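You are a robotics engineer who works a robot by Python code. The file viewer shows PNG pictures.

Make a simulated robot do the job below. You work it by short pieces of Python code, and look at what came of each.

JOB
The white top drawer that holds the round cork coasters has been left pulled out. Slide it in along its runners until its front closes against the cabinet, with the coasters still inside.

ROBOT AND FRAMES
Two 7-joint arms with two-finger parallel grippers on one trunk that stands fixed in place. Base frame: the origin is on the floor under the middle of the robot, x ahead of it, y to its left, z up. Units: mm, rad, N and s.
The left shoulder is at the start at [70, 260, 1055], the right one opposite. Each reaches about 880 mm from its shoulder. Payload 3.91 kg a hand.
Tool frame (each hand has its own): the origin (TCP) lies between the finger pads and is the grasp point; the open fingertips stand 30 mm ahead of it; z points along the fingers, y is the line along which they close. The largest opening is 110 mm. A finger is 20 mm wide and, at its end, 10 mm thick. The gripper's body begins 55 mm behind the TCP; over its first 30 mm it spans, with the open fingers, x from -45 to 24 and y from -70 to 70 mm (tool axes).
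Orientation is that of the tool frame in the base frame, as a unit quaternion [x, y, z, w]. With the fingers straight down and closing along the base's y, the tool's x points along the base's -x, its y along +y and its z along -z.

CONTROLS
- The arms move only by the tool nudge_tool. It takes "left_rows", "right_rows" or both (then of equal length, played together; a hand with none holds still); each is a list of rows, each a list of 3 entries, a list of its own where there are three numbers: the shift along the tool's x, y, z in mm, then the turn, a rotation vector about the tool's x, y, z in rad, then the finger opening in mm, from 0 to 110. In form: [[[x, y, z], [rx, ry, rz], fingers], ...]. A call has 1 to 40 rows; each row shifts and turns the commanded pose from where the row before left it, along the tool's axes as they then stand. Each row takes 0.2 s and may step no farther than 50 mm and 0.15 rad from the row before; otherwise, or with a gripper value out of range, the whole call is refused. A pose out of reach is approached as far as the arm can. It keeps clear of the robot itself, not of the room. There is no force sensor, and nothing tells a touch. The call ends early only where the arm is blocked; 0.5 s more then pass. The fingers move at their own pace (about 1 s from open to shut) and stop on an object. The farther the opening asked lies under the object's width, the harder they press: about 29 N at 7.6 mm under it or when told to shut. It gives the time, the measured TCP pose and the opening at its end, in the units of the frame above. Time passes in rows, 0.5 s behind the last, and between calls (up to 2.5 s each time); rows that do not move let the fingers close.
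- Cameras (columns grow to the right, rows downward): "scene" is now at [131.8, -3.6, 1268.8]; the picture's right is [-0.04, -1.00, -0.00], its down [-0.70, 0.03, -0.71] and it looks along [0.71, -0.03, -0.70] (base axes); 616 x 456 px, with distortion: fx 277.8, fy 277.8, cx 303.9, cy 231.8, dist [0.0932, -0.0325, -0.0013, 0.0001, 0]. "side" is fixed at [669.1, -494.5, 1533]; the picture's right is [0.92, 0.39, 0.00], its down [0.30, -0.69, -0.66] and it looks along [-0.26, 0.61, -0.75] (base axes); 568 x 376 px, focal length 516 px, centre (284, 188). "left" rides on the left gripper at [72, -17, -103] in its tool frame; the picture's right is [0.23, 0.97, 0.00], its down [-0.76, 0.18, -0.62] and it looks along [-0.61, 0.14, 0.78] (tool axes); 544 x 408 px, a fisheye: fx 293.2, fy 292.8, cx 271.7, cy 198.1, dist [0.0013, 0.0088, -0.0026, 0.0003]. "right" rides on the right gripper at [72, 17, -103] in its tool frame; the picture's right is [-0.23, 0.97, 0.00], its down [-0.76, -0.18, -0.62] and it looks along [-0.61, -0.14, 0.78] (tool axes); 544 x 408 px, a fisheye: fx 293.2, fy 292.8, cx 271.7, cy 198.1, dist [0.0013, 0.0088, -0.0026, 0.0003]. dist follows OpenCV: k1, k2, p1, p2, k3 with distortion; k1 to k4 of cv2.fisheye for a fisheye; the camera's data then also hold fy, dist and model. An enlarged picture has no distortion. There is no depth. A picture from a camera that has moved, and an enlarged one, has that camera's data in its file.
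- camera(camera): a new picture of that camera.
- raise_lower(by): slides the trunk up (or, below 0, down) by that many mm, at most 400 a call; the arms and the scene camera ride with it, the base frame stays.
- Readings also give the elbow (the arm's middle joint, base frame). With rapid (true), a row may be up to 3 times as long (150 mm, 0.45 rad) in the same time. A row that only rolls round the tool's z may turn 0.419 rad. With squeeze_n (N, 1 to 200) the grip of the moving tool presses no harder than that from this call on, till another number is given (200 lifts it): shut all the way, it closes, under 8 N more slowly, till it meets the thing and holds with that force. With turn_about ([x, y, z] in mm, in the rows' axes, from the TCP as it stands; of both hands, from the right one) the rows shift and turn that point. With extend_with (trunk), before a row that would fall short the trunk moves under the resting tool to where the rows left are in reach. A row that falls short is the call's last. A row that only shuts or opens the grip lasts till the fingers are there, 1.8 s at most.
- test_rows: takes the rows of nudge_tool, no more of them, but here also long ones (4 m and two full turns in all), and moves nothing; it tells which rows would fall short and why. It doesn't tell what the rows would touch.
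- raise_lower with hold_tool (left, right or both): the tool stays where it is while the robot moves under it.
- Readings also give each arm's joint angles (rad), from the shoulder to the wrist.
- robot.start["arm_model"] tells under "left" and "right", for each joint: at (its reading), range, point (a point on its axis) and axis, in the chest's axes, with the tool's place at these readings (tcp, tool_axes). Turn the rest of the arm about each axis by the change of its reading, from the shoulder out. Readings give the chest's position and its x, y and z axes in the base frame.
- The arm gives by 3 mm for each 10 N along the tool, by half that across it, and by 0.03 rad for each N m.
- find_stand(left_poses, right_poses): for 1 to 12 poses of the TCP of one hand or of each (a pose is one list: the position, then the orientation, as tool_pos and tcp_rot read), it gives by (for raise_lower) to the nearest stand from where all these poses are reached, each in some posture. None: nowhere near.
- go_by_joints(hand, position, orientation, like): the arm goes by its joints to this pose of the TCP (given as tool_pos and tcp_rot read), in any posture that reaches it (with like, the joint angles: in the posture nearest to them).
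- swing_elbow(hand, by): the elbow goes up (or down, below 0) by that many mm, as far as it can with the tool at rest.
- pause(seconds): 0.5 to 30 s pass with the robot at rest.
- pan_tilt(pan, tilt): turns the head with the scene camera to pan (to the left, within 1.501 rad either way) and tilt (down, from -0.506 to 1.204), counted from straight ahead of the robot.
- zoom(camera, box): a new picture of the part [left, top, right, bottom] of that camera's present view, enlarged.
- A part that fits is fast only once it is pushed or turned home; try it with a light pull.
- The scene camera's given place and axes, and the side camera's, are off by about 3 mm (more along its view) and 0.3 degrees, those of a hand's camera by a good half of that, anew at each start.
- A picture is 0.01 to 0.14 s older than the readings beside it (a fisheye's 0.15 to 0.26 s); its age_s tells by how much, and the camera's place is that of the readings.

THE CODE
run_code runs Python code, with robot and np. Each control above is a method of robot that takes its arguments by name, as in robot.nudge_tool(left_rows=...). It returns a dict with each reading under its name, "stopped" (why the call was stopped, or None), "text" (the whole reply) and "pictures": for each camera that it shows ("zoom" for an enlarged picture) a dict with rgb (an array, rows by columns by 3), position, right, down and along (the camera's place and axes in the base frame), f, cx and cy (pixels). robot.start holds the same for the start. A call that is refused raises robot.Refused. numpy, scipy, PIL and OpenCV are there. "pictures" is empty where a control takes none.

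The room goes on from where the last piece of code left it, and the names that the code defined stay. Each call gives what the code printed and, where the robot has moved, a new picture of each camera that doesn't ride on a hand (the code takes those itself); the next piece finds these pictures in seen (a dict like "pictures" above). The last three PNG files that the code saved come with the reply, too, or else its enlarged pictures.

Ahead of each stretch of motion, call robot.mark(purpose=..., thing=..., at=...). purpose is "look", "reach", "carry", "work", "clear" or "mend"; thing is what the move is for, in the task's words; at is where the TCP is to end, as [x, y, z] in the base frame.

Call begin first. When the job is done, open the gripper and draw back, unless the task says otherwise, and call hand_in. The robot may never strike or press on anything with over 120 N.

Request:
begin()

```text
The code runs in /workdir/runs/start0.
t: 0.0
left_tool_pos: [609.0, 174.6, 1101.3]
left_tcp_rot: [-0.001, 1.0, 0.001, 0.001]
left_finger_gap: 109.9
left_joint angles: [2.344, -0.072, -2.552, 0.885, -1.459, 1.204, 2.169]
left_elbow: [355.3, 216.9, 1298.5]
right_tool_pos: [455.6, -267.0, 1003.8]
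right_tcp_rot: [0.001, 1.0, 0.0, 0.0]
right_finger_gap: 110.0
right_joint angles: [2.309, 0.648, -1.897, 2.005, -1.459, 0.581, 2.864]
right_elbow: [310.5, -463.7, 1263.1]
trunk travel left (down, up): [-565.0, 375.0]
chest position: [0.8, -0.0, 1053.1]
chest axes: [[1.0, 0.0, -0.0002], [0.0, 1.0, 0.0001], [0.0002, -0.0001, 1.0]]
head pan, tilt: [-0.042, 0.777]
at 0 s; pictures: scene, side
```

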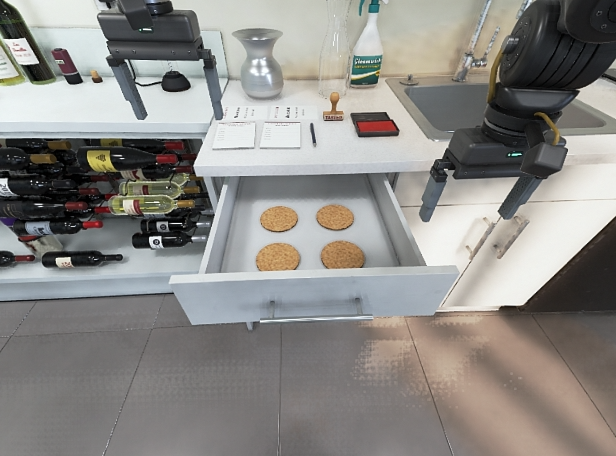

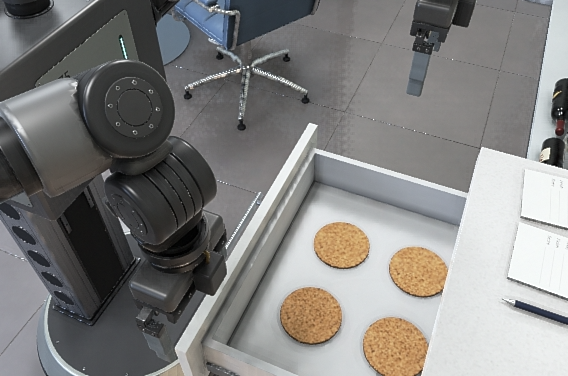

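```python
import json
print({k:(v if k not in('pictures',) else None) for k,v in robot.start.items()})
for k,p in robot.start['pictures'].items(): print(k,{a:b for a,b in p.items() if a!='rgb'})
z1=robot.zoom(camera='scene',box=[150,130,480,370])
z2=robot.zoom(camera='side',box=[150,100,450,376])
for z in (z1,z2): print({a:b for a,b in z['pictures']['zoom'].items() if a!='rgb'}, z['pictures']['zoom']['rgb'].shape)
```

```text
{'stopped': None, 'text': 't: 0.0\nleft_tool_pos: [609.0, 174.6, 1101.3]\nleft_tcp_rot: [-0.001, 1.0, 0.001, 0.001]\nleft_finger_gap: 109.9\nleft_joint angles: [2.344, -0.072, -2.552, 0.885, -1.459, 1.204, 2.169]\nleft_elbow: [355.3, 216.9, 1298.5]\nright_tool_pos: [455.6, -267.0, 1003.8]\nright_tcp_rot: [0.001, 1.0, 0.0, 0.0]\nright_finger_gap: 110.0\nright_joint angles: [2.309, 0.648, -1.897, 2.005, -1.459, 0.581, 2.864]\nright_elbow: [310.5, -463.7, 1263.1]\ntrunk travel left (down, up): [-565.0, 375.0]\nchest position: [0.8, -0.0, 1053.1]\nchest axes: [[1.0, 0.0, -0.0002], [0.0, 1.0, 0.0001], [0.0002, -0.0001, 1.0]]\nhead pan, tilt: [-0.042, 0.777]', 't': 0.0, 'left_tool_pos': [609.0, 174.6, 1101.3], 'left_tcp_rot': [-0.001, 1.0, 0.001, 0.001], 'left_finger_gap': 109.9, 'left_joint angles': [2.344, -0.072, -2.552, 0.885, -1.459, 1.204, 2.169], 'left_elbow': [355.3, 216.9, 1298.5], 'right_tool_pos': [455.6, -267.0, 1003.8], 'right_tcp_rot': [0.001, 1.0, 0.0, 0.0], 'right_finger_gap': 110.0, 'right_joint angles': [2.309, 0.648, -1.897, 2.005, -1.459, 0.581, 2.864], 'right_elbow': [310.5, -463.7, 1263.1], 'trunk travel left (down, up)': [-565.0, 375.0], 'chest position': [0.8, -0.0, 1053.1], 'chest axes': [[1.0, 0.0, -0.0002], [0.0, 1.0, 0.0001], [0.0002, -0.0001, 1.0]], 'head pan, tilt': [-0.042, 0.777], 'pictures': None, 'arm_model': {'left': {'at':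 [2.34415, -0.07156, -2.55202, 0.88453, -1.45997, 1.2041, 2.1691], 'range': [[-1.15192, 2.96706], [-0.40143, 2.56563], [-2.56563, 2.56563], [0.03491, 2.51327], [-1.46608, 1.46608], [-2.00713, 2.00713], [-3.00197, 3.00197]], 'point': [[69.8, 187.9, 0.1], [69.8, 260.3, 0.1], [150.8, 252.2, 79.2], [357.0, 216.0, 244.5], [567.3, 115.1, 264.1], [608.1, 174.9, 236.3], [608.1, 174.9, 181.3]], 'axis': [[0.0, -1.0, 0.0001], [-0.6987, 0.0001, 0.7155], [-0.7136, 0.0714, -0.6969], [0.431, 0.829, -0.3564], [-0.2022, -0.2962, -0.9335], [-0.8263, 0.5632, 0.0003], [0.0003, -0.0001, 1.0]], 'slides': [False, False, False, False, False, False, False], 'tcp': [608.0, 175.0, 46.3], 'tool_axes': [[-1.0, -0.0001, 0.0003], [-0.0001, 1.0, 0.0001], [-0.0003, 0.0001, -1.0]]}, 'right': {'at': [2.30959, 0.64682, -1.89787, 2.00538, -1.45997, 0.58189, 2.86478], 'range': [[-1.15192, 2.96706], [-0.40143, 2.56563], [-2.56563, 2.56563], [0.03491, 2.51327], [-1.46608, 1.46608], [-2.00713, 2.00713], [-3.00197, 3.00197]], 'point': [[69.8, -187.7, 0.1], [69.8, -260.0, 0.1], [136.8, -328.4, 61.1], [312.8, -464.6, 208.1], [414.4, -253.8, 203.5], [455.4, -265.5, 138.7], [455.4, -265.5, 83.7]], 'axis': [[0.0, -1.0, 0.0001], [0.6735, -0.0001, -0.7391], [0.5898, -0.6026, 0.5376], [-0.4947, 0.2565, 0.8304], [0.8037, -0.2284, 0.5494], [0.2739, 0.9618, -0.0007], [-0.0004, -0.0006, -1.0]], 'slides': [False, False, False, False, False, False, False], 'tcp': [455.3, -265.6, -51.3], 'tool_axes': [[-1.0, 0.0005, 0.0004], [0.0005, 1.0, -0.0006], [-0.0004, -0.0006, -1.0]]}}}
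scene {'position': array([ 131.8,   -3.6, 1268.8]), 'right': array([-4.220e-02, -9.991e-01, -1.000e-04]), 'down': array([-0.7006,  0.0297, -0.7129]), 'along': array([ 0.7123, -0.03  , -0.7012]), 'f': 277.8, 'cx': 303.9, 'cy': 231.8, 'fy': 277.8, 'dist': array([ 0.0932, -0.0325, -0.0013,  0.0001,  0.    ]), 'model': 'radial', 'age_s': 0.018}
right {'position': array([ 384.3, -248.5, 1107.2]), 'right': array([ 0.2294,  0.9733, -0.0011]), 'down': array([ 0.7623, -0.1789,  0.622 ]), 'along': array([ 0.6052, -0.1435, -0.783 ]), 'f': 293.2, 'cx': 271.7, 'cy': 198.1, 'fy': 292.8, 'dist': array([ 0.0013,  0.0088, -0.0026,  0.0003]), 'model': 'fisheye', 'age_s': 0.219}
left {'position': array([ 537. ,  156.8, 1205.1]), 'right': array([-0.2266,  0.974 ,  0.    ]), 'down': array([0.7632, 0.1776, 0.6213]), 'along': array([ 0.6051,  0.1409, -0.7836]), 'f': 293.2, 'cx': 271.7, 'cy': 198.1, 'fy': 292.8, 'dist': array([ 0.0013,  0.0088, -0.0026,  0.0003]), 'model': 'fisheye', 'age_s': 0.175}
side {'position': array([ 669.1, -494.5, 1533. ]), 'right': array([0.9189, 0.3944, 0.    ]), 'down': array([ 0.2952, -0.6879, -0.6631]), 'along': array([-0.2615,  0.6093, -0.7485]), 'f': 516.5, 'cx': 284.0, 'cy': 188.0, 'age_s': 0.041}
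{'position': array([ 131.8,   -3.6, 1268.8]), 'right': array([-4.220e-02, -9.991e-01, -1.000e-04]), 'down': array([-0.7006,  0.0297, -0.7129]), 'along': array([ 0.7123, -0.03  , -0.7012]), 'f': 533.1, 'cx': 288.2, 'cy': 193.9, 'age_s': 0.018} (456, 616, 3)
{'position': array([ 669.1, -494.5, 1533. ]), 'right': array([0.9189, 0.3944, 0.    ]), 'down': array([ 0.2952, -0.6879, -0.6631]), 'along': array([-0.2615,  0.6093, -0.7485]), 'f': 703.7, 'cx': 262.2, 'cy': 119.9, 'age_s': 0.041} (376, 568, 3)
at 0 s; pictures: 002_zoom.png, 003_zoom.png
```

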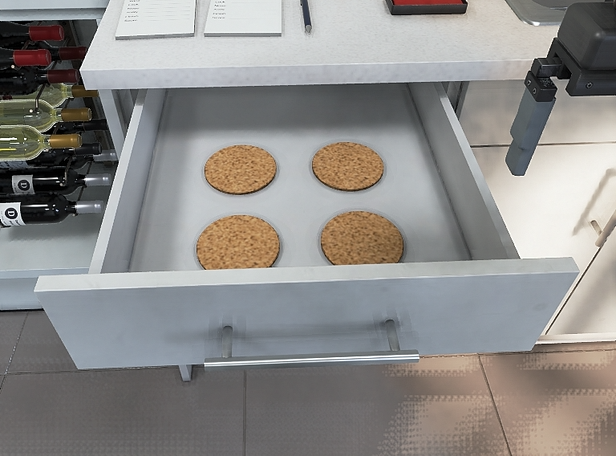

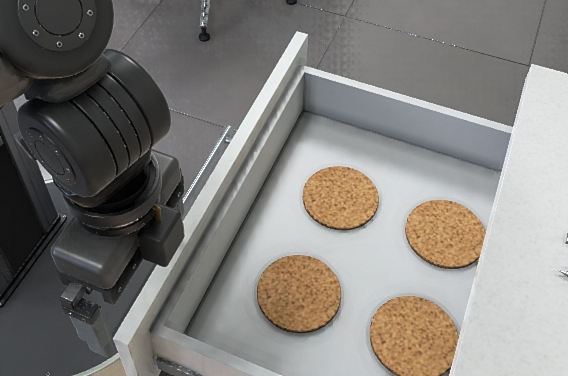

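```python
from PIL import Image
Z={}
def zm(name,cam,box):
    z=robot.zoom(camera=cam,box=box)['pictures']['zoom']; Z[name]=z; return z
zm('sL','scene',[160,250,290,346]); zm('sR','scene',[345,240,475,336]); zm('dL','side',[220,110,370,210]); zm('dR','side',[130,280,280,376])
zm('sC','scene',[180,130,290,211]); zm('dC','side',[420,130,540,210])
def save(names,fn):
    ims=[Z[n]['rgb'] for n in names]
    Image.fromarray(np.hstack(ims)).save(fn)
save(['sL','sR'],'a.png');save(['dL','dR'],'b.png')
im=np.zeros((456,616+568,3),np.uint8); im[:,:616]=Z['sC']['rgb']; im[:376,616:]=Z['dC']['rgb']; Image.fromarray(im).save('c.png')
for k,z in Z.items(): print(k,z['rgb'].shape,z['f'],z['cx'],z['cy'])
```

```text
sL (456, 616, 3) 1335.1 679.2 -86.2
sR (456, 616, 3) 1335.1 -188.9 -39.1
dL (376, 568, 3) 1942.1 242.6 293.3
dR (376, 568, 3) 1955.9 583.1 -335.9
sC (456, 616, 3) 1579.2 693.0 571.1
dC (376, 568, 3) 2427.7 -637.2 272.6
at 0 s; pictures: a.png, b.png, c.png
```

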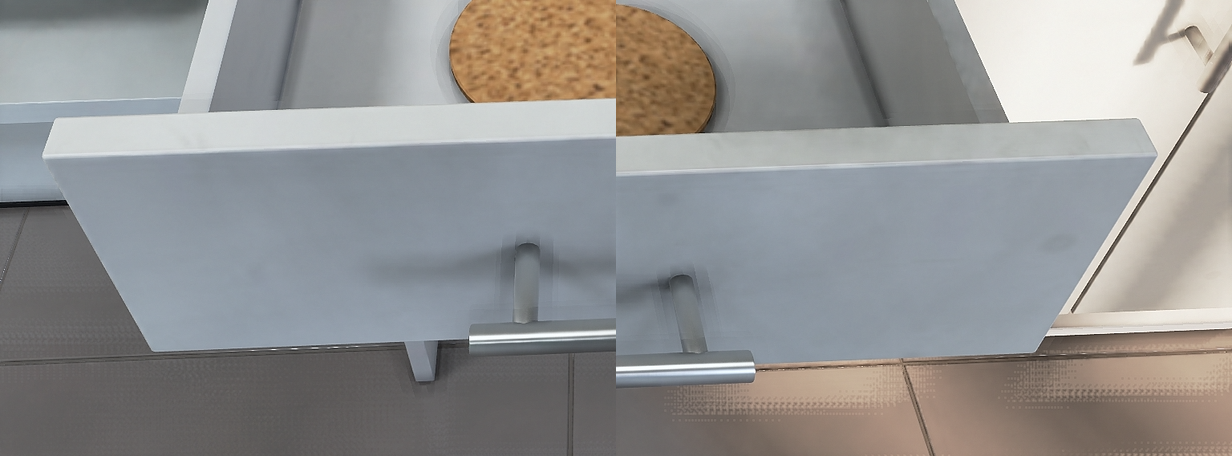

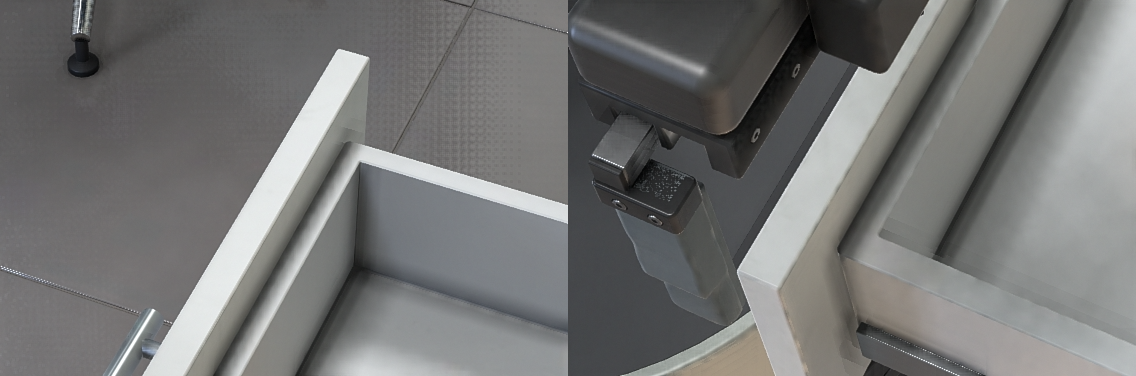

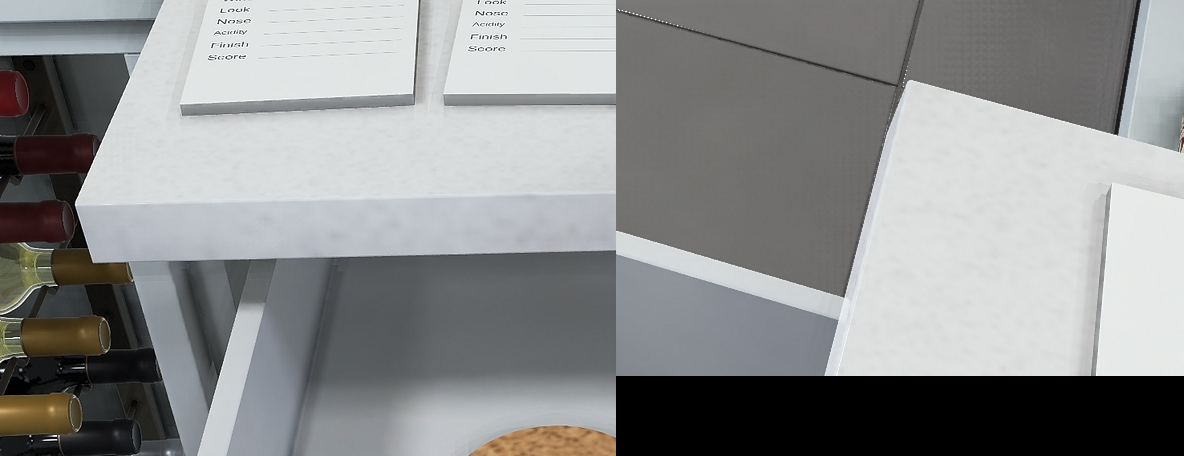

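```python
def ray(z,u,v):
    d=z['along']+z['right']*(u-z['cx'])/z['f']+z['down']*(v-z['cy'])/z['f']; return z['position'],d/np.linalg.norm(d)
def tri(*rs):
    A=np.zeros((3,3));b=np.zeros(3)
    for p,d in rs:
        M=np.eye(3)-np.outer(d,d);A+=M;b+=M@p
    x=np.linalg.solve(A,b)
    return x.round(1),[round(float(np.linalg.norm(np.cross(x-p,d))),1) for p,d in rs]
def onp(r,ax,val):
    p,d=r; return (p+d*(val-p[ax])/d[ax]).round(1)
print('front TL outer',tri(ray(Z['sL'],43,157),ray(Z['dL'],338,49)))
print('front TL inner',tri(ray(Z['sL'],54,118),ray(Z['dL'],369,57)))
print('front TR outer',tri(ray(Z['sR'],1156-616,154),ray(Z['dR'],738-568,270)))
print('front TR inner',tri(ray(Z['sR'],1139-616,118),ray(Z['dR'],777-568,289)))
print('handle L end',tri(ray(Z['sL'],470,339),ray(Z['dL'],152,312)))
print('counter corner',tri(ray(Z['sC'],76,206),ray(Z['dC'],909-616,81)))
```

```text
front TL outer (array([418.5, 210.9, 875.8]), [0.9, 0.9])
front TL inner (array([435.3, 211.6, 876. ]), [0.7, 0.7])
front TR outer (array([ 418.3, -280.4,  877.9]), [1.1, 1.1])
front TR inner (array([ 434.6, -281.1,  878.2]), [1.0, 1.0])
handle L end (array([379. ,  65.1, 808. ]), [1.5, 1.5])
counter corner (array([729.1, 233.8, 909.7]), [0.7, 0.7])
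at 0 s; pictures: none, as the robot has not moved
```

```python
print('front BL',onp(ray(Z['sL'],152,351),0,418.4),'BR',onp(ray(Z['sR'],1035-616,352),0,418.4))
print('handle R end',onp(ray(Z['sR'],755-616,366),0,379))
print('post L base',onp(ray(Z['sL'],527,251),0,418.4),'post R base',onp(ray(Z['sR'],681-616,283),0,418.4))
print('counter lower edge',onp(ray(Z['sC'],92,262),0,729))
print('cab side top',onp(ray(Z['sC'],128,262),1,211),onp(ray(Z['sC'],180,456),1,211),onp(ray(Z['sC'],165,262),1,193))
zm('sC2','scene',[350,140,460,221]); zm('sF','scene',[180,150,300,340])
r=robot.camera(camera='right'); Image.fromarray(r['pictures']['right']['rgb']).save('r.png')
save(['sC2','sF'],'a.png')
l=robot.camera(camera='left'); Image.fromarray(l['pictures']['left']['rgb']).save('l.png')
```

```text
front BL [418.4 211.1 732.6] BR [ 418.4 -283.4  734.2]
handle R end [ 379.  -138.2  805.3]
post L base [418.4  44.9 801.2] post R base [ 418.4 -117.6  801.2]
counter lower edge [729.  234.1 881.3]
cab side top [708.6 211.  894.1] [702.1 211.  792.3] [701.1 193.  898.6]
at 0 s; pictures: r.png, a.png, l.png
```

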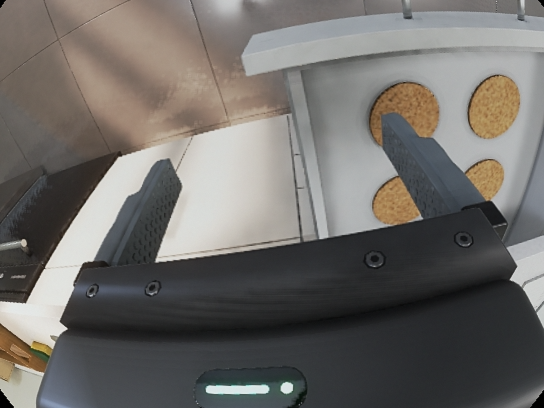

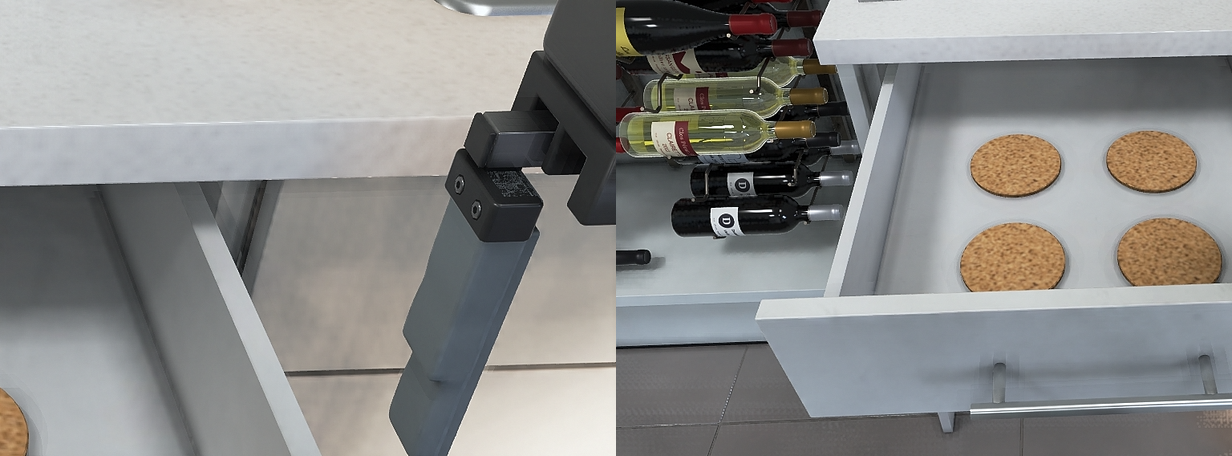

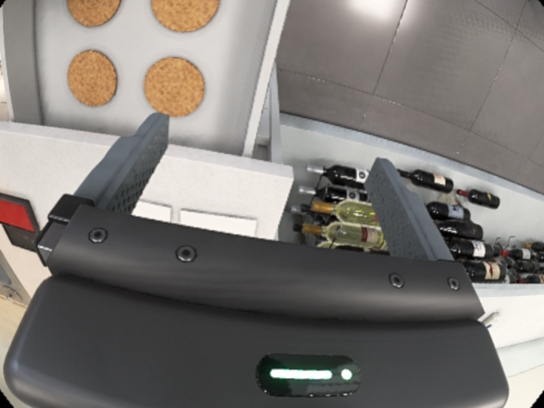

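```python
zm('lA','left',[220,40,340,190]); zm('rA','right',[240,90,360,250]); zm('sD','scene',[370,160,490,330]); zm('sE','scene',[190,160,270,240])
save(['lA','rA'],'a.png'); save(['sD','sE'],'b.png')
for k in ['lA','rA','sD','sE']: print(k,{a:b for a,b in Z[k].items() if a!='rgb'},Z[k]['rgb'].shape)
```

```text
lA {'position': array([ 537. ,  156.8, 1205.1]), 'right': array([-0.2266,  0.974 ,  0.    ]), 'down': array([0.7632, 0.1776, 0.6213]), 'along': array([ 0.6051,  0.1409, -0.7836]), 'f': 932.3, 'cx': 241.2, 'cy': 569.6, 'age_s': 0.175} (544, 544, 3)
rA {'position': array([ 384.3, -248.5, 1107.2]), 'right': array([ 0.2294,  0.9733, -0.0011]), 'down': array([ 0.7623, -0.1789,  0.622 ]), 'along': array([ 0.6052, -0.1435, -0.783 ]), 'f': 930.9, 'cx': 173.2, 'cy': 371.6, 'age_s': 0.219} (544, 544, 3)
sD {'position': array([ 131.8,   -3.6, 1268.8]), 'right': array([-4.220e-02, -9.991e-01, -1.000e-04]), 'down': array([-0.7006,  0.0297, -0.7129]), 'along': array([ 0.7123, -0.03  , -0.7012]), 'f': 754.4, 'cx': -25.0, 'cy': 192.6, 'age_s': 0.018} (456, 616, 3)
sE {'position': array([ 131.8,   -3.6, 1268.8]), 'right': array([-4.220e-02, -9.991e-01, -1.000e-04]), 'down': array([-0.7006,  0.0297, -0.7129]), 'along': array([ 0.7123, -0.03  , -0.7012]), 'f': 1594.8, 'cx': 726.6, 'cy': 408.5, 'age_s': 0.018} (456, 616, 3)
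at 0 s; pictures: a.png, b.png
```

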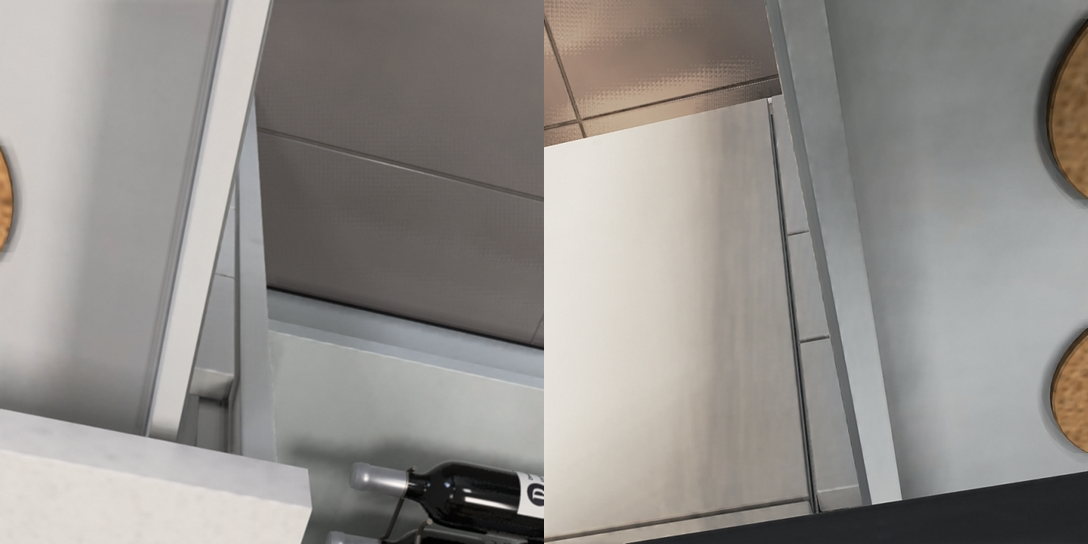

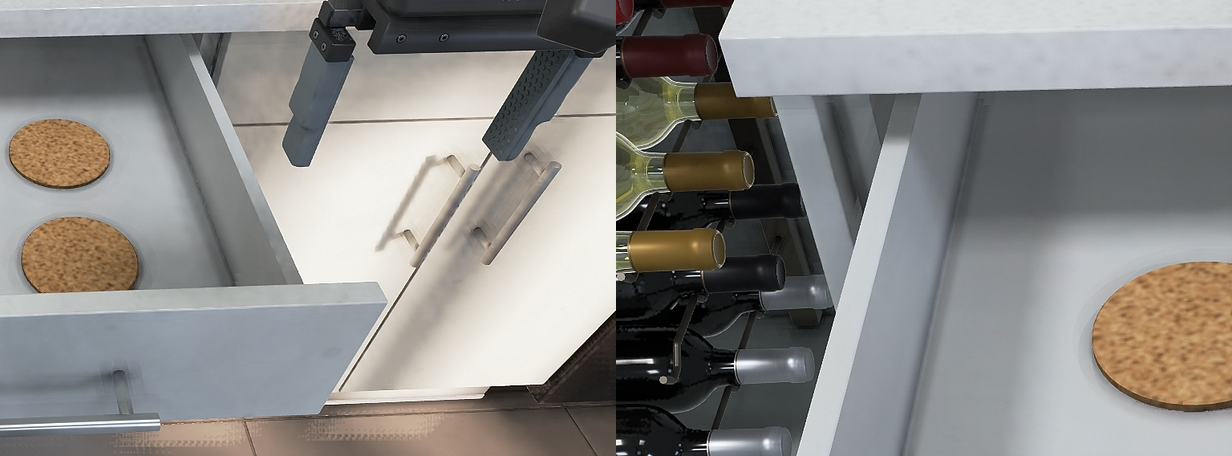

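```python
def vline(rs):
    A=[];b=[]
    for p,d in rs:
        n=np.array([-d[1],d[0]]);n/=np.linalg.norm(n);A.append(n);b.append(n@p[:2])
    x=np.linalg.lstsq(np.array(A),np.array(b),rcond=None)[0]
    return x.round(1),(np.array(A)@x-b).round(1)
print('stile outer',vline([ray(Z['sE'],157,97),ray(Z['sE'],215,300),ray(Z['lA'],276,460),ray(Z['lA'],268,300)]))
print('stile inner',vline([ray(Z['sE'],195,97),ray(Z['sE'],236,245),ray(Z['lA'],243,450),ray(Z['lA'],240,300)]))
print('counter corner',tri(ray(Z['sE'],720-616,38),ray(Z['lA'],310,507)), tri(ray(Z['sE'],737-616,96),ray(Z['lA'],308,469)))
# right neighbour: horizontal seam (along y) in xz
def hline(rs):
    A=[];b=[]
    for p,d in rs:
        n=np.array([-d[2],d[0]]);n/=np.linalg.norm(n);A.append(n);b.append(n@p[[0,2]])
    x=np.linalg.lstsq(np.array(A),np.array(b),rcond=None)[0]
    return x.round(1),(np.array(A)@x-b).round(1)
print('seam',hline([ray(Z['sD'],240,125),ray(Z['sD'],450,119),ray(Z['rA'],806-544,499),ray(Z['rA'],560-544,534)]))
print('vert gap',vline([ray(Z['sC2'],265,185),ray(Z['sC2'],243,272),ray(Z['rA'],814-544,505),ray(Z['rA'],790-544,260)]))
for x in (745,750,755,760,770):
    print(x,'lower drawer top',onp(ray(Z['lA'],215,395),0,x),onp(ray(Z['lA'],215,371),0,x),'r',onp(ray(Z['rA'],835-544,490),0,x),onp(ray(Z['rA'],815-544,339),0,x), onp(ray(Z['lA'],225,275),0,x))
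```

```text
stile outer (array([690.1, 204.2]), array([ 0.4, -0.4,  0.2, -0.2]))
stile inner (array([724.9, 200.6]), array([-0. ,  0.1, -0.7,  0.6]))
counter corner (array([727.2, 230.1, 911.7]), [2.0, 2.0]) (array([728.5, 231.2, 882.2]), [1.9, 1.9])
seam (array([795.9, 712.3]), array([ 0.2, -0.1, -1.5,  1.4]))
vert gap (array([ 780.3, -283.8]), array([-0.3,  0.3,  1.1, -1.1]))
745 lower drawer top [745.  192.4 805.6] [745.  191.9 780.7] r [ 745.  -269.8  759.9] [ 745.  -269.4  625.4] [745.  195.2 651. ]
750 lower drawer top [750.  193.3 796. ] [750.  192.7 770.5] r [ 750.  -270.1  755.1] [ 750.  -269.7  618.7] [750.  196.1 637.7]
755 lower drawer top [755.  194.1 786.4] [755.  193.6 760.3] r [ 755.  -270.3  750.3] [ 755.  -270.   612.1] [755.  197.  624.4]
760 lower drawer top [760.  195.  776.8] [760.  194.4 750.1] r [ 760.  -270.6  745.5] [ 760.  -270.3  605.4] [760.  197.9 611.1]
770 lower drawer top [770.  196.7 757.6] [770.  196.1 729.7] r [ 770.  -271.2  735.8] [ 770.  -270.9  592. ] [770.  199.8 584.4]
at 0 s; pictures: none, as the robot has not moved
```

```python
from scipy.spatial.transform import Rotation as R, Slerp
from scipy.interpolate import CubicSpline
def ori(pitch,yaw=0):
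    t=np.radians(pitch)
    z=np.array([np.cos(t),0,-np.sin(t)]);y=np.array([0,1.,0]);x=np.cross(y,z)
    return R.from_euler('z',yaw,degrees=True)*R.from_matrix(np.c_[x,y,z])
def mkrows(p0,r0,poses):
    rows=[];p=np.array(p0,float);r=r0
    for q,s,g in poses:
        rows.append([r.inv().apply(np.array(q)-p).tolist(),(r.inv()*s).as_rotvec().tolist(),float(g)]);p=np.array(q,float);r=s
    return rows
P0=np.array(robot.start['right_tool_pos']);R0=R.from_quat(robot.start['right_tcp_rot'])
def tcp(tip,o): return np.array(tip,float)-30*o.apply([0,0,1])
for pitch,y in [(15,-36),(25,-36),(35,-36),(45,-36),(25,-80)]:
    o=ori(pitch); o2=ori(15)
    poses=[(tcp([395,(y-267)/2,930],ori((90+pitch)/2)),ori((90+pitch)/2),50),(tcp([395,y,840],o),o,0),(tcp([600,y,835],ori((pitch+15)/2)),ori((pitch+15)/2),0),(tcp([785,y,835],o2),o2,0)]
    t=robot.test_rows(right_rows=mkrows(P0,R0,poses))
    print(pitch,y,t['text'])
```

```text
15 -36 right hand would fall short: row 1, 2, 3, 4 (row 1: joint 5, 7 at its end (1 is at the shoulder); short by 129.0 mm and 0.576 rad; another posture of the arm reaches the last pose; with extend_with the robot looks for a place from which the rows are in reach)
25 -36 right hand would fall short: row 1, 2, 3, 4 (row 1: joint 5, 7 at its end (1 is at the shoulder); short by 127.0 mm and 0.471 rad; another posture of the arm reaches the last pose; with extend_with the robot looks for a place from which the rows are in reach)
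35 -36 right hand would fall short: row 1, 2, 3, 4 (row 1: joint 5, 7 at its end (1 is at the shoulder); short by 124.0 mm and 0.419 rad; another posture of the arm reaches the last pose; with extend_with the robot looks for a place from which the rows are in reach)
45 -36 right hand would fall short: row 1, 2, 3, 4 (row 1: joint 5, 7 at its end (1 is at the shoulder); short by 120.0 mm and 0.332 rad; another posture of the arm reaches the last pose; with extend_with the robot looks for a place from which the rows are in reach)
25 -80 right hand would fall short: row 1, 2, 3, 4 (row 1: joint 5, 7 at its end (1 is at the shoulder); short by 111.0 mm and 0.471 rad; another posture of the arm reaches the last pose; with extend_with the robot looks for a place from which the rows are in reach)
at 0 s; pictures: scene, side
```

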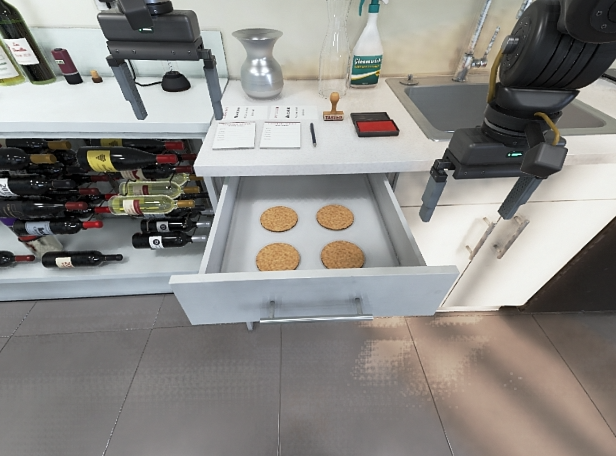

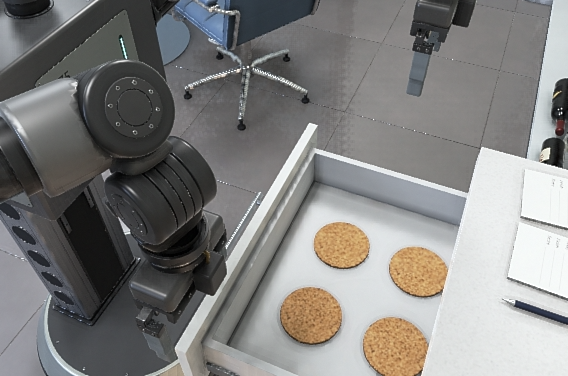

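```python
from scipy.optimize import least_squares
AM=robot.start['arm_model']; CH=np.array(robot.start['chest position'])
def fk(q,h='right',ch=None):
    m=AM[h];Rr=np.eye(3);t=np.zeros(3);pts=[]
    for i in range(7):
        p=np.array(m['point'][i]);a=np.array(m['axis'][i]);a=a/np.linalg.norm(a)
        pts.append(Rr@p+t)
        Ri=R.from_rotvec(a*(q[i]-m['at'][i])).as_matrix()
        t=t+Rr@(p-Ri@p);Rr=Rr@Ri
    c=CH if ch is None else ch
    return Rr@np.array(m['tcp'])+t+c, R.from_matrix(Rr@np.array(m['tool_axes']).T), np.array(pts)+c
def ik(p,o,q0,h='right',w=0.02):
    rg=np.array(AM[h]['range'])
    def f(q):
        a,b,_=fk(q,h);return np.r_[(a-p)/100,(b.inv()*o).as_rotvec()*3,w*(q-q0)]
    s=least_squares(f,np.clip(q0,rg[:,0]+1e-4,rg[:,1]-1e-4),bounds=(rg[:,0],rg[:,1]))
    a,b,pts=fk(s.x,h);return s.x,np.linalg.norm(a-p),(b.inv()*o).magnitude(),pts
q0=np.array(AM['right']['at'])
print(fk(q0)[0],fk(q0)[1].as_quat())
def ori3(pitch,yaw=0,roll=0): return ori(pitch,yaw)*R.from_euler('z',roll,degrees=True)
rng=np.random.default_rng(0);rg=np.array(AM['right']['range'])
for roll in (0,90,-90,180):
  for tip,pitch in (([395,-36,840],40),([780,-36,835],20)):
    o=ori3(pitch,0,roll);sols=[]
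    for k in range(14):
        qs=q0 if k==0 else rng.uniform(rg[:,0],rg[:,1])
        q,e,a,pts=ik(tcp(tip,o),o,qs)
        if e<1 and a<.01:
            q,e,a,pts=ik(tcp(tip,o),o,(q+q0)/2 if k else q0)
            if e<1 and a<.01: sols.append((np.linalg.norm(q-q0),q,pts[3]))
    sols.sort(key=lambda s:s[0])
    print(roll,tip,[(round(s[0],2),s[1].round(2).tolist(),s[2].round().tolist()) for s in sols[:2]])
```

```text
[ 456.1 -265.6 1001.8] [ 2.49999928e-04  9.99999904e-01 -2.99999913e-04 -1.99999942e-04]
0 [395, -36, 840] []
0 [780, -36, 835] [(np.float64(2.01), [1.78, -0.07, -2.31, 1.34, -0.71, -0.85, 2.98], [443.0, -212.0, 1111.0]), (np.float64(2.07), [1.67, 0.05, -2.07, 1.34, -0.68, -0.96, 2.7], [450.0, -251.0, 1076.0])]
90 [395, -36, 840] []
90 [780, -36, 835] [(np.float64(2.7), [1.2, 0.21, -1.41, 1.4, -0.02, -1.19, 3.0], [423.0, -308.0, 920.0]), (np.float64(2.7), [1.2, 0.21, -1.41, 1.4, -0.02, -1.19, 3.0], [423.0, -308.0, 920.0])]
-90 [395, -36, 840] []
-90 [780, -36, 835] [(np.float64(2.35), [1.87, -0.21, -2.57, 1.34, -0.68, -0.73, 1.68], [428.0, -164.0, 1137.0]), (np.float64(2.37), [1.86, -0.18, -2.52, 1.34, -0.69, -0.75, 1.64], [431.0, -173.0, 1133.0])]
180 [395, -36, 840] []
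180 [780, -36, 835] [(np.float64(3.42), [1.87, -0.21, -2.57, 1.34, -0.68, -0.73, 0.11], [428.0, -164.0, 1137.0]), (np.float64(3.42), [1.87, -0.21, -2.57, 1.34, -0.68, -0.73, 0.11], [428.0, -164.0, 1137.0])]
at 0 s; pictures: none, as the robot has not moved
```

```python
def ikdir(tip,d,qs,dz=0,w=0.02,h='right'):
    rg=np.array(AM[h]['range']);ch=CH+[0,0,dz]
    def f(q):
        a,b,_=fk(q,h,ch);z=b.apply([0,0,1]);return np.r_[(a+30*z-tip)/100,(z-d)*3,w*(q-qs)]
    s=least_squares(f,np.clip(qs,rg[:,0]+.03,rg[:,1]-.03),bounds=(rg[:,0]+.02,rg[:,1]-.02))
    a,b,pts=fk(s.x,h,ch);z=b.apply([0,0,1])
    return s.x,np.linalg.norm(a+30*z-tip),np.linalg.norm(z-d),pts,b
for dz in (0,100):
  for y in (-36,-120):
    for pitch in (25,45,60):
      for yaw in (0,20,40):
        o=ori(pitch,yaw);q,e,a,pts,b=ikdir(np.array([400,y,840.]),o.apply([0,0,1]),q0,dz)
        print(dz,y,pitch,yaw,'err',round(e,1),round(a,3),q.round(2),'elb',pts[3].round(),'wr',pts[5].round(),'roll',np.degrees((o.inv()*b).as_rotvec()[2]).round())
```

```text
0 -36 25 0 err 61.9 0.254 [ 2.26 -0.38 -2.07  2.49 -1.45 -0.49  2.98] elb [ 343.  -94. 1259.] wr [ 281.  -53. 1014.] roll -84.0
0 -36 25 20 err 66.2 0.182 [ 2.13 -0.38 -2.25  2.49 -1.45 -0.94  2.98] elb [ 372.  -97. 1217.] wr [296. -84. 973.] roll -74.0
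0 -36 25 40 err 49.6 0.032 [ 0.76  0.6  -1.35  2.49 -0.01 -1.21  2.93] elb [ 303. -450.  821.] wr [ 288. -151.  904.] roll 110.0
0 -36 45 0 err 12.6 0.049 [ 2.19 -0.38 -1.96  2.49 -1.45 -0.35  2.98] elb [ 355.  -92. 1241.] wr [ 263.  -38. 1009.] roll -84.0
0 -36 45 20 err 27.4 0.052 [ 2.37 -0.38 -2.25  2.49 -0.91 -0.68  2.98] elb [ 324.  -97. 1284.] wr [ 283.  -68. 1001.] roll -55.0
0 -36 45 40 err 29.4 0.044 [ 2.33 -0.11 -2.55  2.49 -0.18 -0.83  2.98] elb [ 360. -201. 1292.] wr [ 313. -120.  996.] roll 5.0
0 -36 60 0 err 0.0 0.0 [ 2.07 -0.17 -1.81  2.42 -1.43 -0.19  2.86] elb [ 397. -167. 1223.] wr [ 290.  -36. 1031.] roll -74.0
0 -36 60 20 err 0.2 0.0 [ 2.13 -0.06 -1.92  2.49 -1.19 -0.37  2.87] elb [ 394. -210. 1245.] wr [ 297.  -73. 1031.] roll -50.0
0 -36 60 40 err 0.3 0.001 [ 2.16  0.11 -2.04  2.49 -0.88 -0.44  2.87] elb [ 394. -276. 1252.] wr [ 316. -106. 1031.] roll -15.0
0 -120 25 0 err 80.6 0.229 [ 2.19 -0.38 -2.27  2.49 -1.45 -0.58  2.98] elb [ 361.  -97. 1235.] wr [303. -87. 986.] roll -87.0
0 -120 25 20 err 81.3 0.074 [ 1.69  0.1  -2.55  2.49 -0.14 -1.86  2.56] elb [ 449. -282. 1074.] wr [ 258. -149.  868.] roll -1.0
0 -120 25 40 err 58.4 0.097 [ 0.84  1.03 -1.42  2.49 -0.   -0.74  2.98] elb [ 238. -569.  910.] wr [ 306. -266.  891.] roll 106.0
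0 -120 45 0 err 46.5 0.097 [ 2.36 -0.38 -2.29  2.49 -1.03 -0.47  2.98] elb [ 327.  -97. 1281.] wr [ 295.  -80. 1002.] roll -74.0
0 -120 45 20 err 63.4 0.105 [ 2.36 -0.15 -2.55  2.49 -0.52 -0.75  2.98] elb [ 351. -188. 1298.] wr [ 325. -137. 1000.] roll -27.0
0 -120 45 40 err 50.4 0.091 [ 2.19  0.47 -2.55  2.49 -0.2  -0.64  2.98] elb [ 368. -414. 1232.] wr [ 347. -218.  993.] roll 37.0
0 -120 60 0 err 17.7 0.039 [ 2.59 -0.35 -2.55  2.49 -0.4  -0.36  2.98] elb [ 277. -116. 1337.] wr [ 311. -105. 1033.] roll -52.0
0 -120 60 20 err 26.8 0.057 [ 2.47 -0.06 -2.55  2.49 -0.4  -0.42  2.98] elb [ 326. -219. 1331.] wr [ 331. -141. 1035.] roll -19.0
0 -120 60 40 err 21.6 0.047 [ 2.38  0.23 -2.55  2.49 -0.33 -0.39  2.98] elb [ 346. -328. 1305.] wr [ 346. -184. 1033.] roll 16.0
100 -36 25 0 err 75.1 0.321 [ 1.88 -0.38 -2.35  2.29 -1.45 -0.81  2.98] elb [ 404.  -99. 1238.] wr [ 313.  -64. 1002.] roll -78.0
100 -36 25 20 err 0.1 0.0 [ 1.05  0.3  -1.88  2.44 -0.69 -1.94  2.87] elb [ 388. -343.  962.] wr [ 213. -104.  933.] roll 32.0
100 -36 25 40 err 0.1 0.001 [ 0.13  0.52 -1.04  2.45  0.31 -1.02  2.86] elb [ 130. -425.  816.] wr [ 247. -164.  933.] roll 151.0
100 -36 45 0 err 26.6 0.114 [ 1.88 -0.38 -2.21  2.34 -1.45 -0.61  2.98] elb [ 402.  -96. 1241.] wr [ 288.  -48. 1017.] roll -79.0
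100 -36 45 20 err 14.7 0.06 [ 1.85 -0.38 -2.33  2.46 -1.45 -0.95  2.98] elb [ 406.  -98. 1227.] wr [ 278.  -91. 1005.] roll -71.0
100 -36 45 40 err 0.3 0.0 [ 1.77  0.   -2.31  2.49 -0.92 -1.2   2.87] elb [ 446. -239. 1208.] wr [ 281. -136.  996.] roll -16.0
100 -36 60 0 err 0.0 0.0 [ 1.83 -0.28 -2.06  2.33 -1.45 -0.47  2.87] elb [ 419. -129. 1231.] wr [ 290.  -36. 1031.] roll -77.0
100 -36 60 20 err 0.0 0.0 [ 1.74 -0.1  -2.    2.41 -1.45 -0.65  2.87] elb [ 441. -193. 1205.] wr [ 297.  -74. 1031.] roll -53.0
100 -36 60 40 err 0.0 0.0 [ 1.66  0.15 -1.91  2.42 -1.26 -0.7   2.87] elb [ 449. -289. 1176.] wr [ 316. -107. 1031.] roll -12.0
100 -120 25 0 err 14.1 0.032 [ 0.21  0.26 -0.74  2.49 -1.45 -1.99  2.87] elb [ 169. -336.  795.] wr [ 216. -125.  932.] roll 44.0
100 -120 25 20 err 13.9 0.014 [ 1.47  0.16 -2.55  2.49 -0.49 -1.99  2.82] elb [ 442. -303. 1088.] wr [ 219. -184.  919.] roll -0.0
100 -120 25 40 err 2.4 0.004 [ 0.14  0.86 -0.95  2.49  0.1  -0.81  2.87] elb [ 124. -531.  893.] wr [ 249. -249.  931.] roll 129.0
100 -120 45 0 err 27.5 0.093 [ 1.88 -0.38 -2.43  2.49 -1.45 -0.77  2.98] elb [ 405. -100. 1234.] wr [ 287. -116. 1009.] roll -90.0
100 -120 45 20 err 34.8 0.066 [ 1.85 -0.1  -2.55  2.49 -1.02 -1.2   2.98] elb [ 438. -205. 1231.] wr [ 296. -173.  989.] roll -41.0
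100 -120 45 40 err 18.0 0.019 [ 1.62  0.65 -2.39  2.49 -0.03 -1.03  2.92] elb [ 385. -473. 1145.] wr [ 298. -220.  986.] roll 66.0
100 -120 60 0 err 1.9 0.003 [ 2.1  -0.38 -2.53  2.49 -0.85 -0.7   2.88] elb [ 380. -102. 1307.] wr [ 292. -119. 1030.] roll -74.0
100 -120 60 20 err 9.8 0.015 [ 2.05 -0.1  -2.55  2.49 -0.67 -0.83  2.92] elb [ 416. -204. 1302.] wr [ 307. -153. 1028.] roll -31.0
100 -120 60 40 err 3.2 0.005 [ 1.99  0.23 -2.55  2.49 -0.4  -0.79  2.88] elb [ 421. -331. 1282.] wr [ 320. -190. 1030.] roll 16.0
at 0 s; pictures: none, as the robot has not moved
```

```python
qL=np.array(AM['left']['at'])
for y in (-36,0,40):
    for pitch in (30,45,60):
      for yaw in (0,-20,-40):
        o=ori(pitch,yaw);q,e,a,pts,b=ikdir(np.array([400,y,840.]),o.apply([0,0,1]),qL,0,h='left')
        print(y,pitch,yaw,'err',round(e,1),round(a,3),q.round(2),'elb',pts[3].round(),'wr',pts[5].round(),'roll',np.degrees((o.inv()*b).as_rotvec()[2]).round())
for h,qq in (('left',qL),('right',q0)):
  for pitch in (15,25):
    for yaw in (0,20,-20):
        o=ori(pitch,yaw);q,e,a,pts,b=ikdir(np.array([780,-36,835.]),o.apply([0,0,1]),qq,0,h=h)
        print(h,pitch,yaw,'err',round(e,1),round(a,3),q.round(2),'elb',pts[3].round(),'wr',pts[5].round(),'roll',np.degrees((o.inv()*b).as_rotvec()[2]).round())
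```

```text
-36 30 0 err 56.0 0.232 [ 2.2  -0.38 -1.94  2.33 -1.45 -0.42  0.74] elb [ 352.   93. 1246.] wr [ 282.    2. 1017.] roll -157.0
-36 30 -20 err 38.1 0.155 [ 2.14 -0.38 -2.04  2.44 -1.45 -0.77  1.37] elb [ 366.   94. 1224.] wr [277.  39. 991.] roll 159.0
-36 30 -40 err 14.4 0.042 [ 2.23 -0.38 -2.55  2.49 -0.21 -1.32  2.18] elb [ 358.  103. 1245.] wr [274.  90. 947.] roll 53.0
-36 45 0 err 21.9 0.088 [ 2.15 -0.38 -1.86  2.29 -1.45 -0.28  1.78] elb [ 360.   92. 1232.] wr [ 274.  -18. 1018.] roll 141.0
-36 45 -20 err 4.4 0.018 [ 2.11 -0.38 -1.91  2.43 -1.45 -0.56  2.14] elb [ 367.   92. 1220.] wr [ 261.   19. 1000.] roll 113.0
-36 45 -40 err 0.1 0.0 [ 2.08 -0.17 -1.99  2.49 -1.14 -0.8   2.17] elb [ 399.  170. 1221.] wr [281.  64. 996.] roll 78.0
-36 60 0 err 0.0 0.0 [ 2.28 -0.37 -1.94  2.2  -1.11 -0.1   2.17] elb [ 337.   97. 1269.] wr [ 290.  -36. 1030.] roll 109.0
-36 60 -20 err 0.0 0.0 [ 2.22 -0.24 -1.94  2.3  -1.05 -0.28  2.17] elb [ 365.  143. 1263.] wr [ 297.    2. 1031.] roll 89.0
-36 60 -40 err 0.0 0.0 [ 2.14 -0.06 -1.95  2.33 -0.93 -0.37  2.17] elb [ 393.  207. 1246.] wr [ 316.   35. 1031.] roll 60.0
0 30 0 err 52.0 0.215 [ 2.23 -0.38 -1.99  2.42 -1.45 -0.43  0.84] elb [ 347.   93. 1252.] wr [ 277.   27. 1016.] roll -156.0
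0 30 -20 err 42.4 0.147 [ 2.15 -0.38 -2.11  2.49 -1.45 -0.81  1.65] elb [ 366.   95. 1226.] wr [280.  60. 987.] roll 147.0
0 30 -40 err 33.6 0.012 [ 2.07 -0.14 -2.55  2.49 -0.02 -1.34  2.28] elb [ 410.  189. 1208.] wr [281. 106. 938.] roll 21.0
0 45 0 err 16.2 0.065 [ 2.17 -0.38 -1.91  2.4  -1.45 -0.31  1.94] elb [ 357.   92. 1238.] wr [ 267.   10. 1013.] roll 138.0
0 45 -20 err 10.8 0.022 [ 2.19 -0.38 -2.02  2.49 -1.33 -0.61  2.32] elb [ 356.   93. 1241.] wr [265.  44. 998.] roll 105.0
0 45 -40 err 12.8 0.018 [ 2.43 -0.33 -2.55  2.49 -0.13 -0.87  2.36] elb [ 320.  121. 1304.] wr [293.  91. 996.] roll 43.0
0 60 0 err 0.0 0.0 [ 2.27 -0.3  -1.95  2.31 -1.14 -0.16  2.17] elb [ 350.  122. 1270.] wr [ 290.   -0. 1030.] roll 111.0
0 60 -20 err 0.0 0.0 [ 2.2  -0.16 -1.95  2.4  -1.08 -0.33  2.17] elb [ 375.  172. 1262.] wr [ 297.   38. 1031.] roll 89.0
0 60 -40 err 0.0 0.0 [ 2.13  0.03 -1.96  2.42 -0.95 -0.41  2.17] elb [ 399.  243. 1244.] wr [ 316.   71. 1031.] roll 59.0
40 30 0 err 50.1 0.2 [ 2.24 -0.38 -2.05  2.49 -1.45 -0.46  0.92] elb [ 347.   94. 1254.] wr [ 277.   51. 1012.] roll -157.0
40 30 -20 err 59.1 0.134 [ 2.12 -0.38 -2.21  2.49 -1.45 -0.87  2.98] elb [ 372.   96. 1216.] wr [291.  77. 974.] roll 73.0
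40 30 -40 err 51.8 0.032 [ 1.64  0.44 -2.19  2.49 -0.01 -1.22  2.52] elb [ 424.  400. 1061.] wr [301. 146. 929.] roll -38.0
40 45 0 err 13.2 0.047 [ 2.19 -0.38 -1.97  2.49 -1.45 -0.35  2.17] elb [ 355.   93. 1240.] wr [ 264.   39. 1008.] roll 130.0
40 45 -20 err 29.0 0.054 [ 2.38 -0.38 -2.27  2.49 -0.87 -0.69  2.69] elb [ 321.   97. 1287.] wr [ 284.   71. 1001.] roll 71.0
40 45 -40 err 30.9 0.046 [ 2.32 -0.09 -2.55  2.49 -0.18 -0.82  2.66] elb [ 363.  210. 1290.] wr [315. 123. 996.] roll 12.0
40 60 0 err 0.0 0.0 [ 2.24 -0.22 -1.97  2.42 -1.17 -0.22  2.17] elb [ 363.  151. 1270.] wr [ 290.   40. 1031.] roll 113.0
40 60 -20 err 0.1 0.0 [ 2.25 -0.1  -2.05  2.49 -0.99 -0.4   2.17] elb [ 370.  195. 1278.] wr [ 297.   77. 1031.] roll 88.0
40 60 -40 err 0.3 0.001 [ 2.27  0.06 -2.2   2.49 -0.67 -0.47  2.17] elb [ 372.  257. 1284.] wr [ 316.  110. 1031.] roll 53.0
left 15 0 err 0.0 0.0 [ 1.78 -0.37 -2.55  1.12 -0.78 -0.73  2.17] elb [ 414.  106. 1099.] wr [567. -36. 892.] roll 64.0
left 15 20 err 0.1 0.0 [ 1.46 -0.38 -1.84  0.62 -0.9  -1.14  2.17] elb [ 408.   92. 1007.] wr [ 580. -109.  892.] roll 29.0
left 15 -20 err 0.0 0.0 [ 1.8  -0.1  -2.55  1.34 -0.07 -0.79  2.17] elb [ 442.  206. 1113.] wr [580.  37. 892.] roll 26.0
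left 25 0 err 0.0 0.0 [ 1.85 -0.37 -2.55  1.12 -0.73 -0.49  2.17] elb [ 412.  109. 1123.] wr [581. -36. 928.] roll 62.0
left 25 20 err 0.2 0.001 [ 1.5  -0.38 -1.72  0.56 -0.98 -1.01  2.17] elb [ 409.   91. 1023.] wr [ 593. -104.  928.] roll 26.0
left 25 -20 err 0.0 0.0 [ 1.87 -0.13 -2.55  1.31 -0.22 -0.56  2.17] elb [ 434.  193. 1140.] wr [593.  32. 928.] roll 34.0
right 15 0 err 0.0 0.0 [ 1.79 -0.14 -2.44  1.34 -0.7  -0.91  2.86] elb [ 439. -189. 1113.] wr [567. -36. 892.] roll -15.0
right 15 20 err 0.0 0.0 [ 1.55  0.31 -2.05  1.46  0.09 -0.77  2.86] elb [ 439. -349. 1030.] wr [ 580. -109.  892.] roll 57.0
right 15 -20 err 0.1 0.0 [ 1.66 -0.38 -2.41  0.89 -1.16 -0.7   2.87] elb [ 415. -100. 1062.] wr [580.  37. 892.] roll -30.0
right 25 0 err 0.0 0.0 [ 1.8  -0.06 -2.29  1.32 -0.73 -0.73  2.86] elb [ 441. -213. 1120.] wr [581. -36. 928.] roll -6.0
right 25 20 err 0.0 0.0 [ 1.65  0.27 -2.03  1.44 -0.26 -0.65  2.86] elb [ 442. -335. 1068.] wr [ 593. -104.  928.] roll 42.0
right 25 -20 err 0.0 0.0 [ 1.76 -0.38 -2.47  0.93 -1.09 -0.43  2.87] elb [ 413. -101. 1094.] wr [593.  32. 928.] roll -30.0
at 0 s; pictures: none, as the robot has not moved
```

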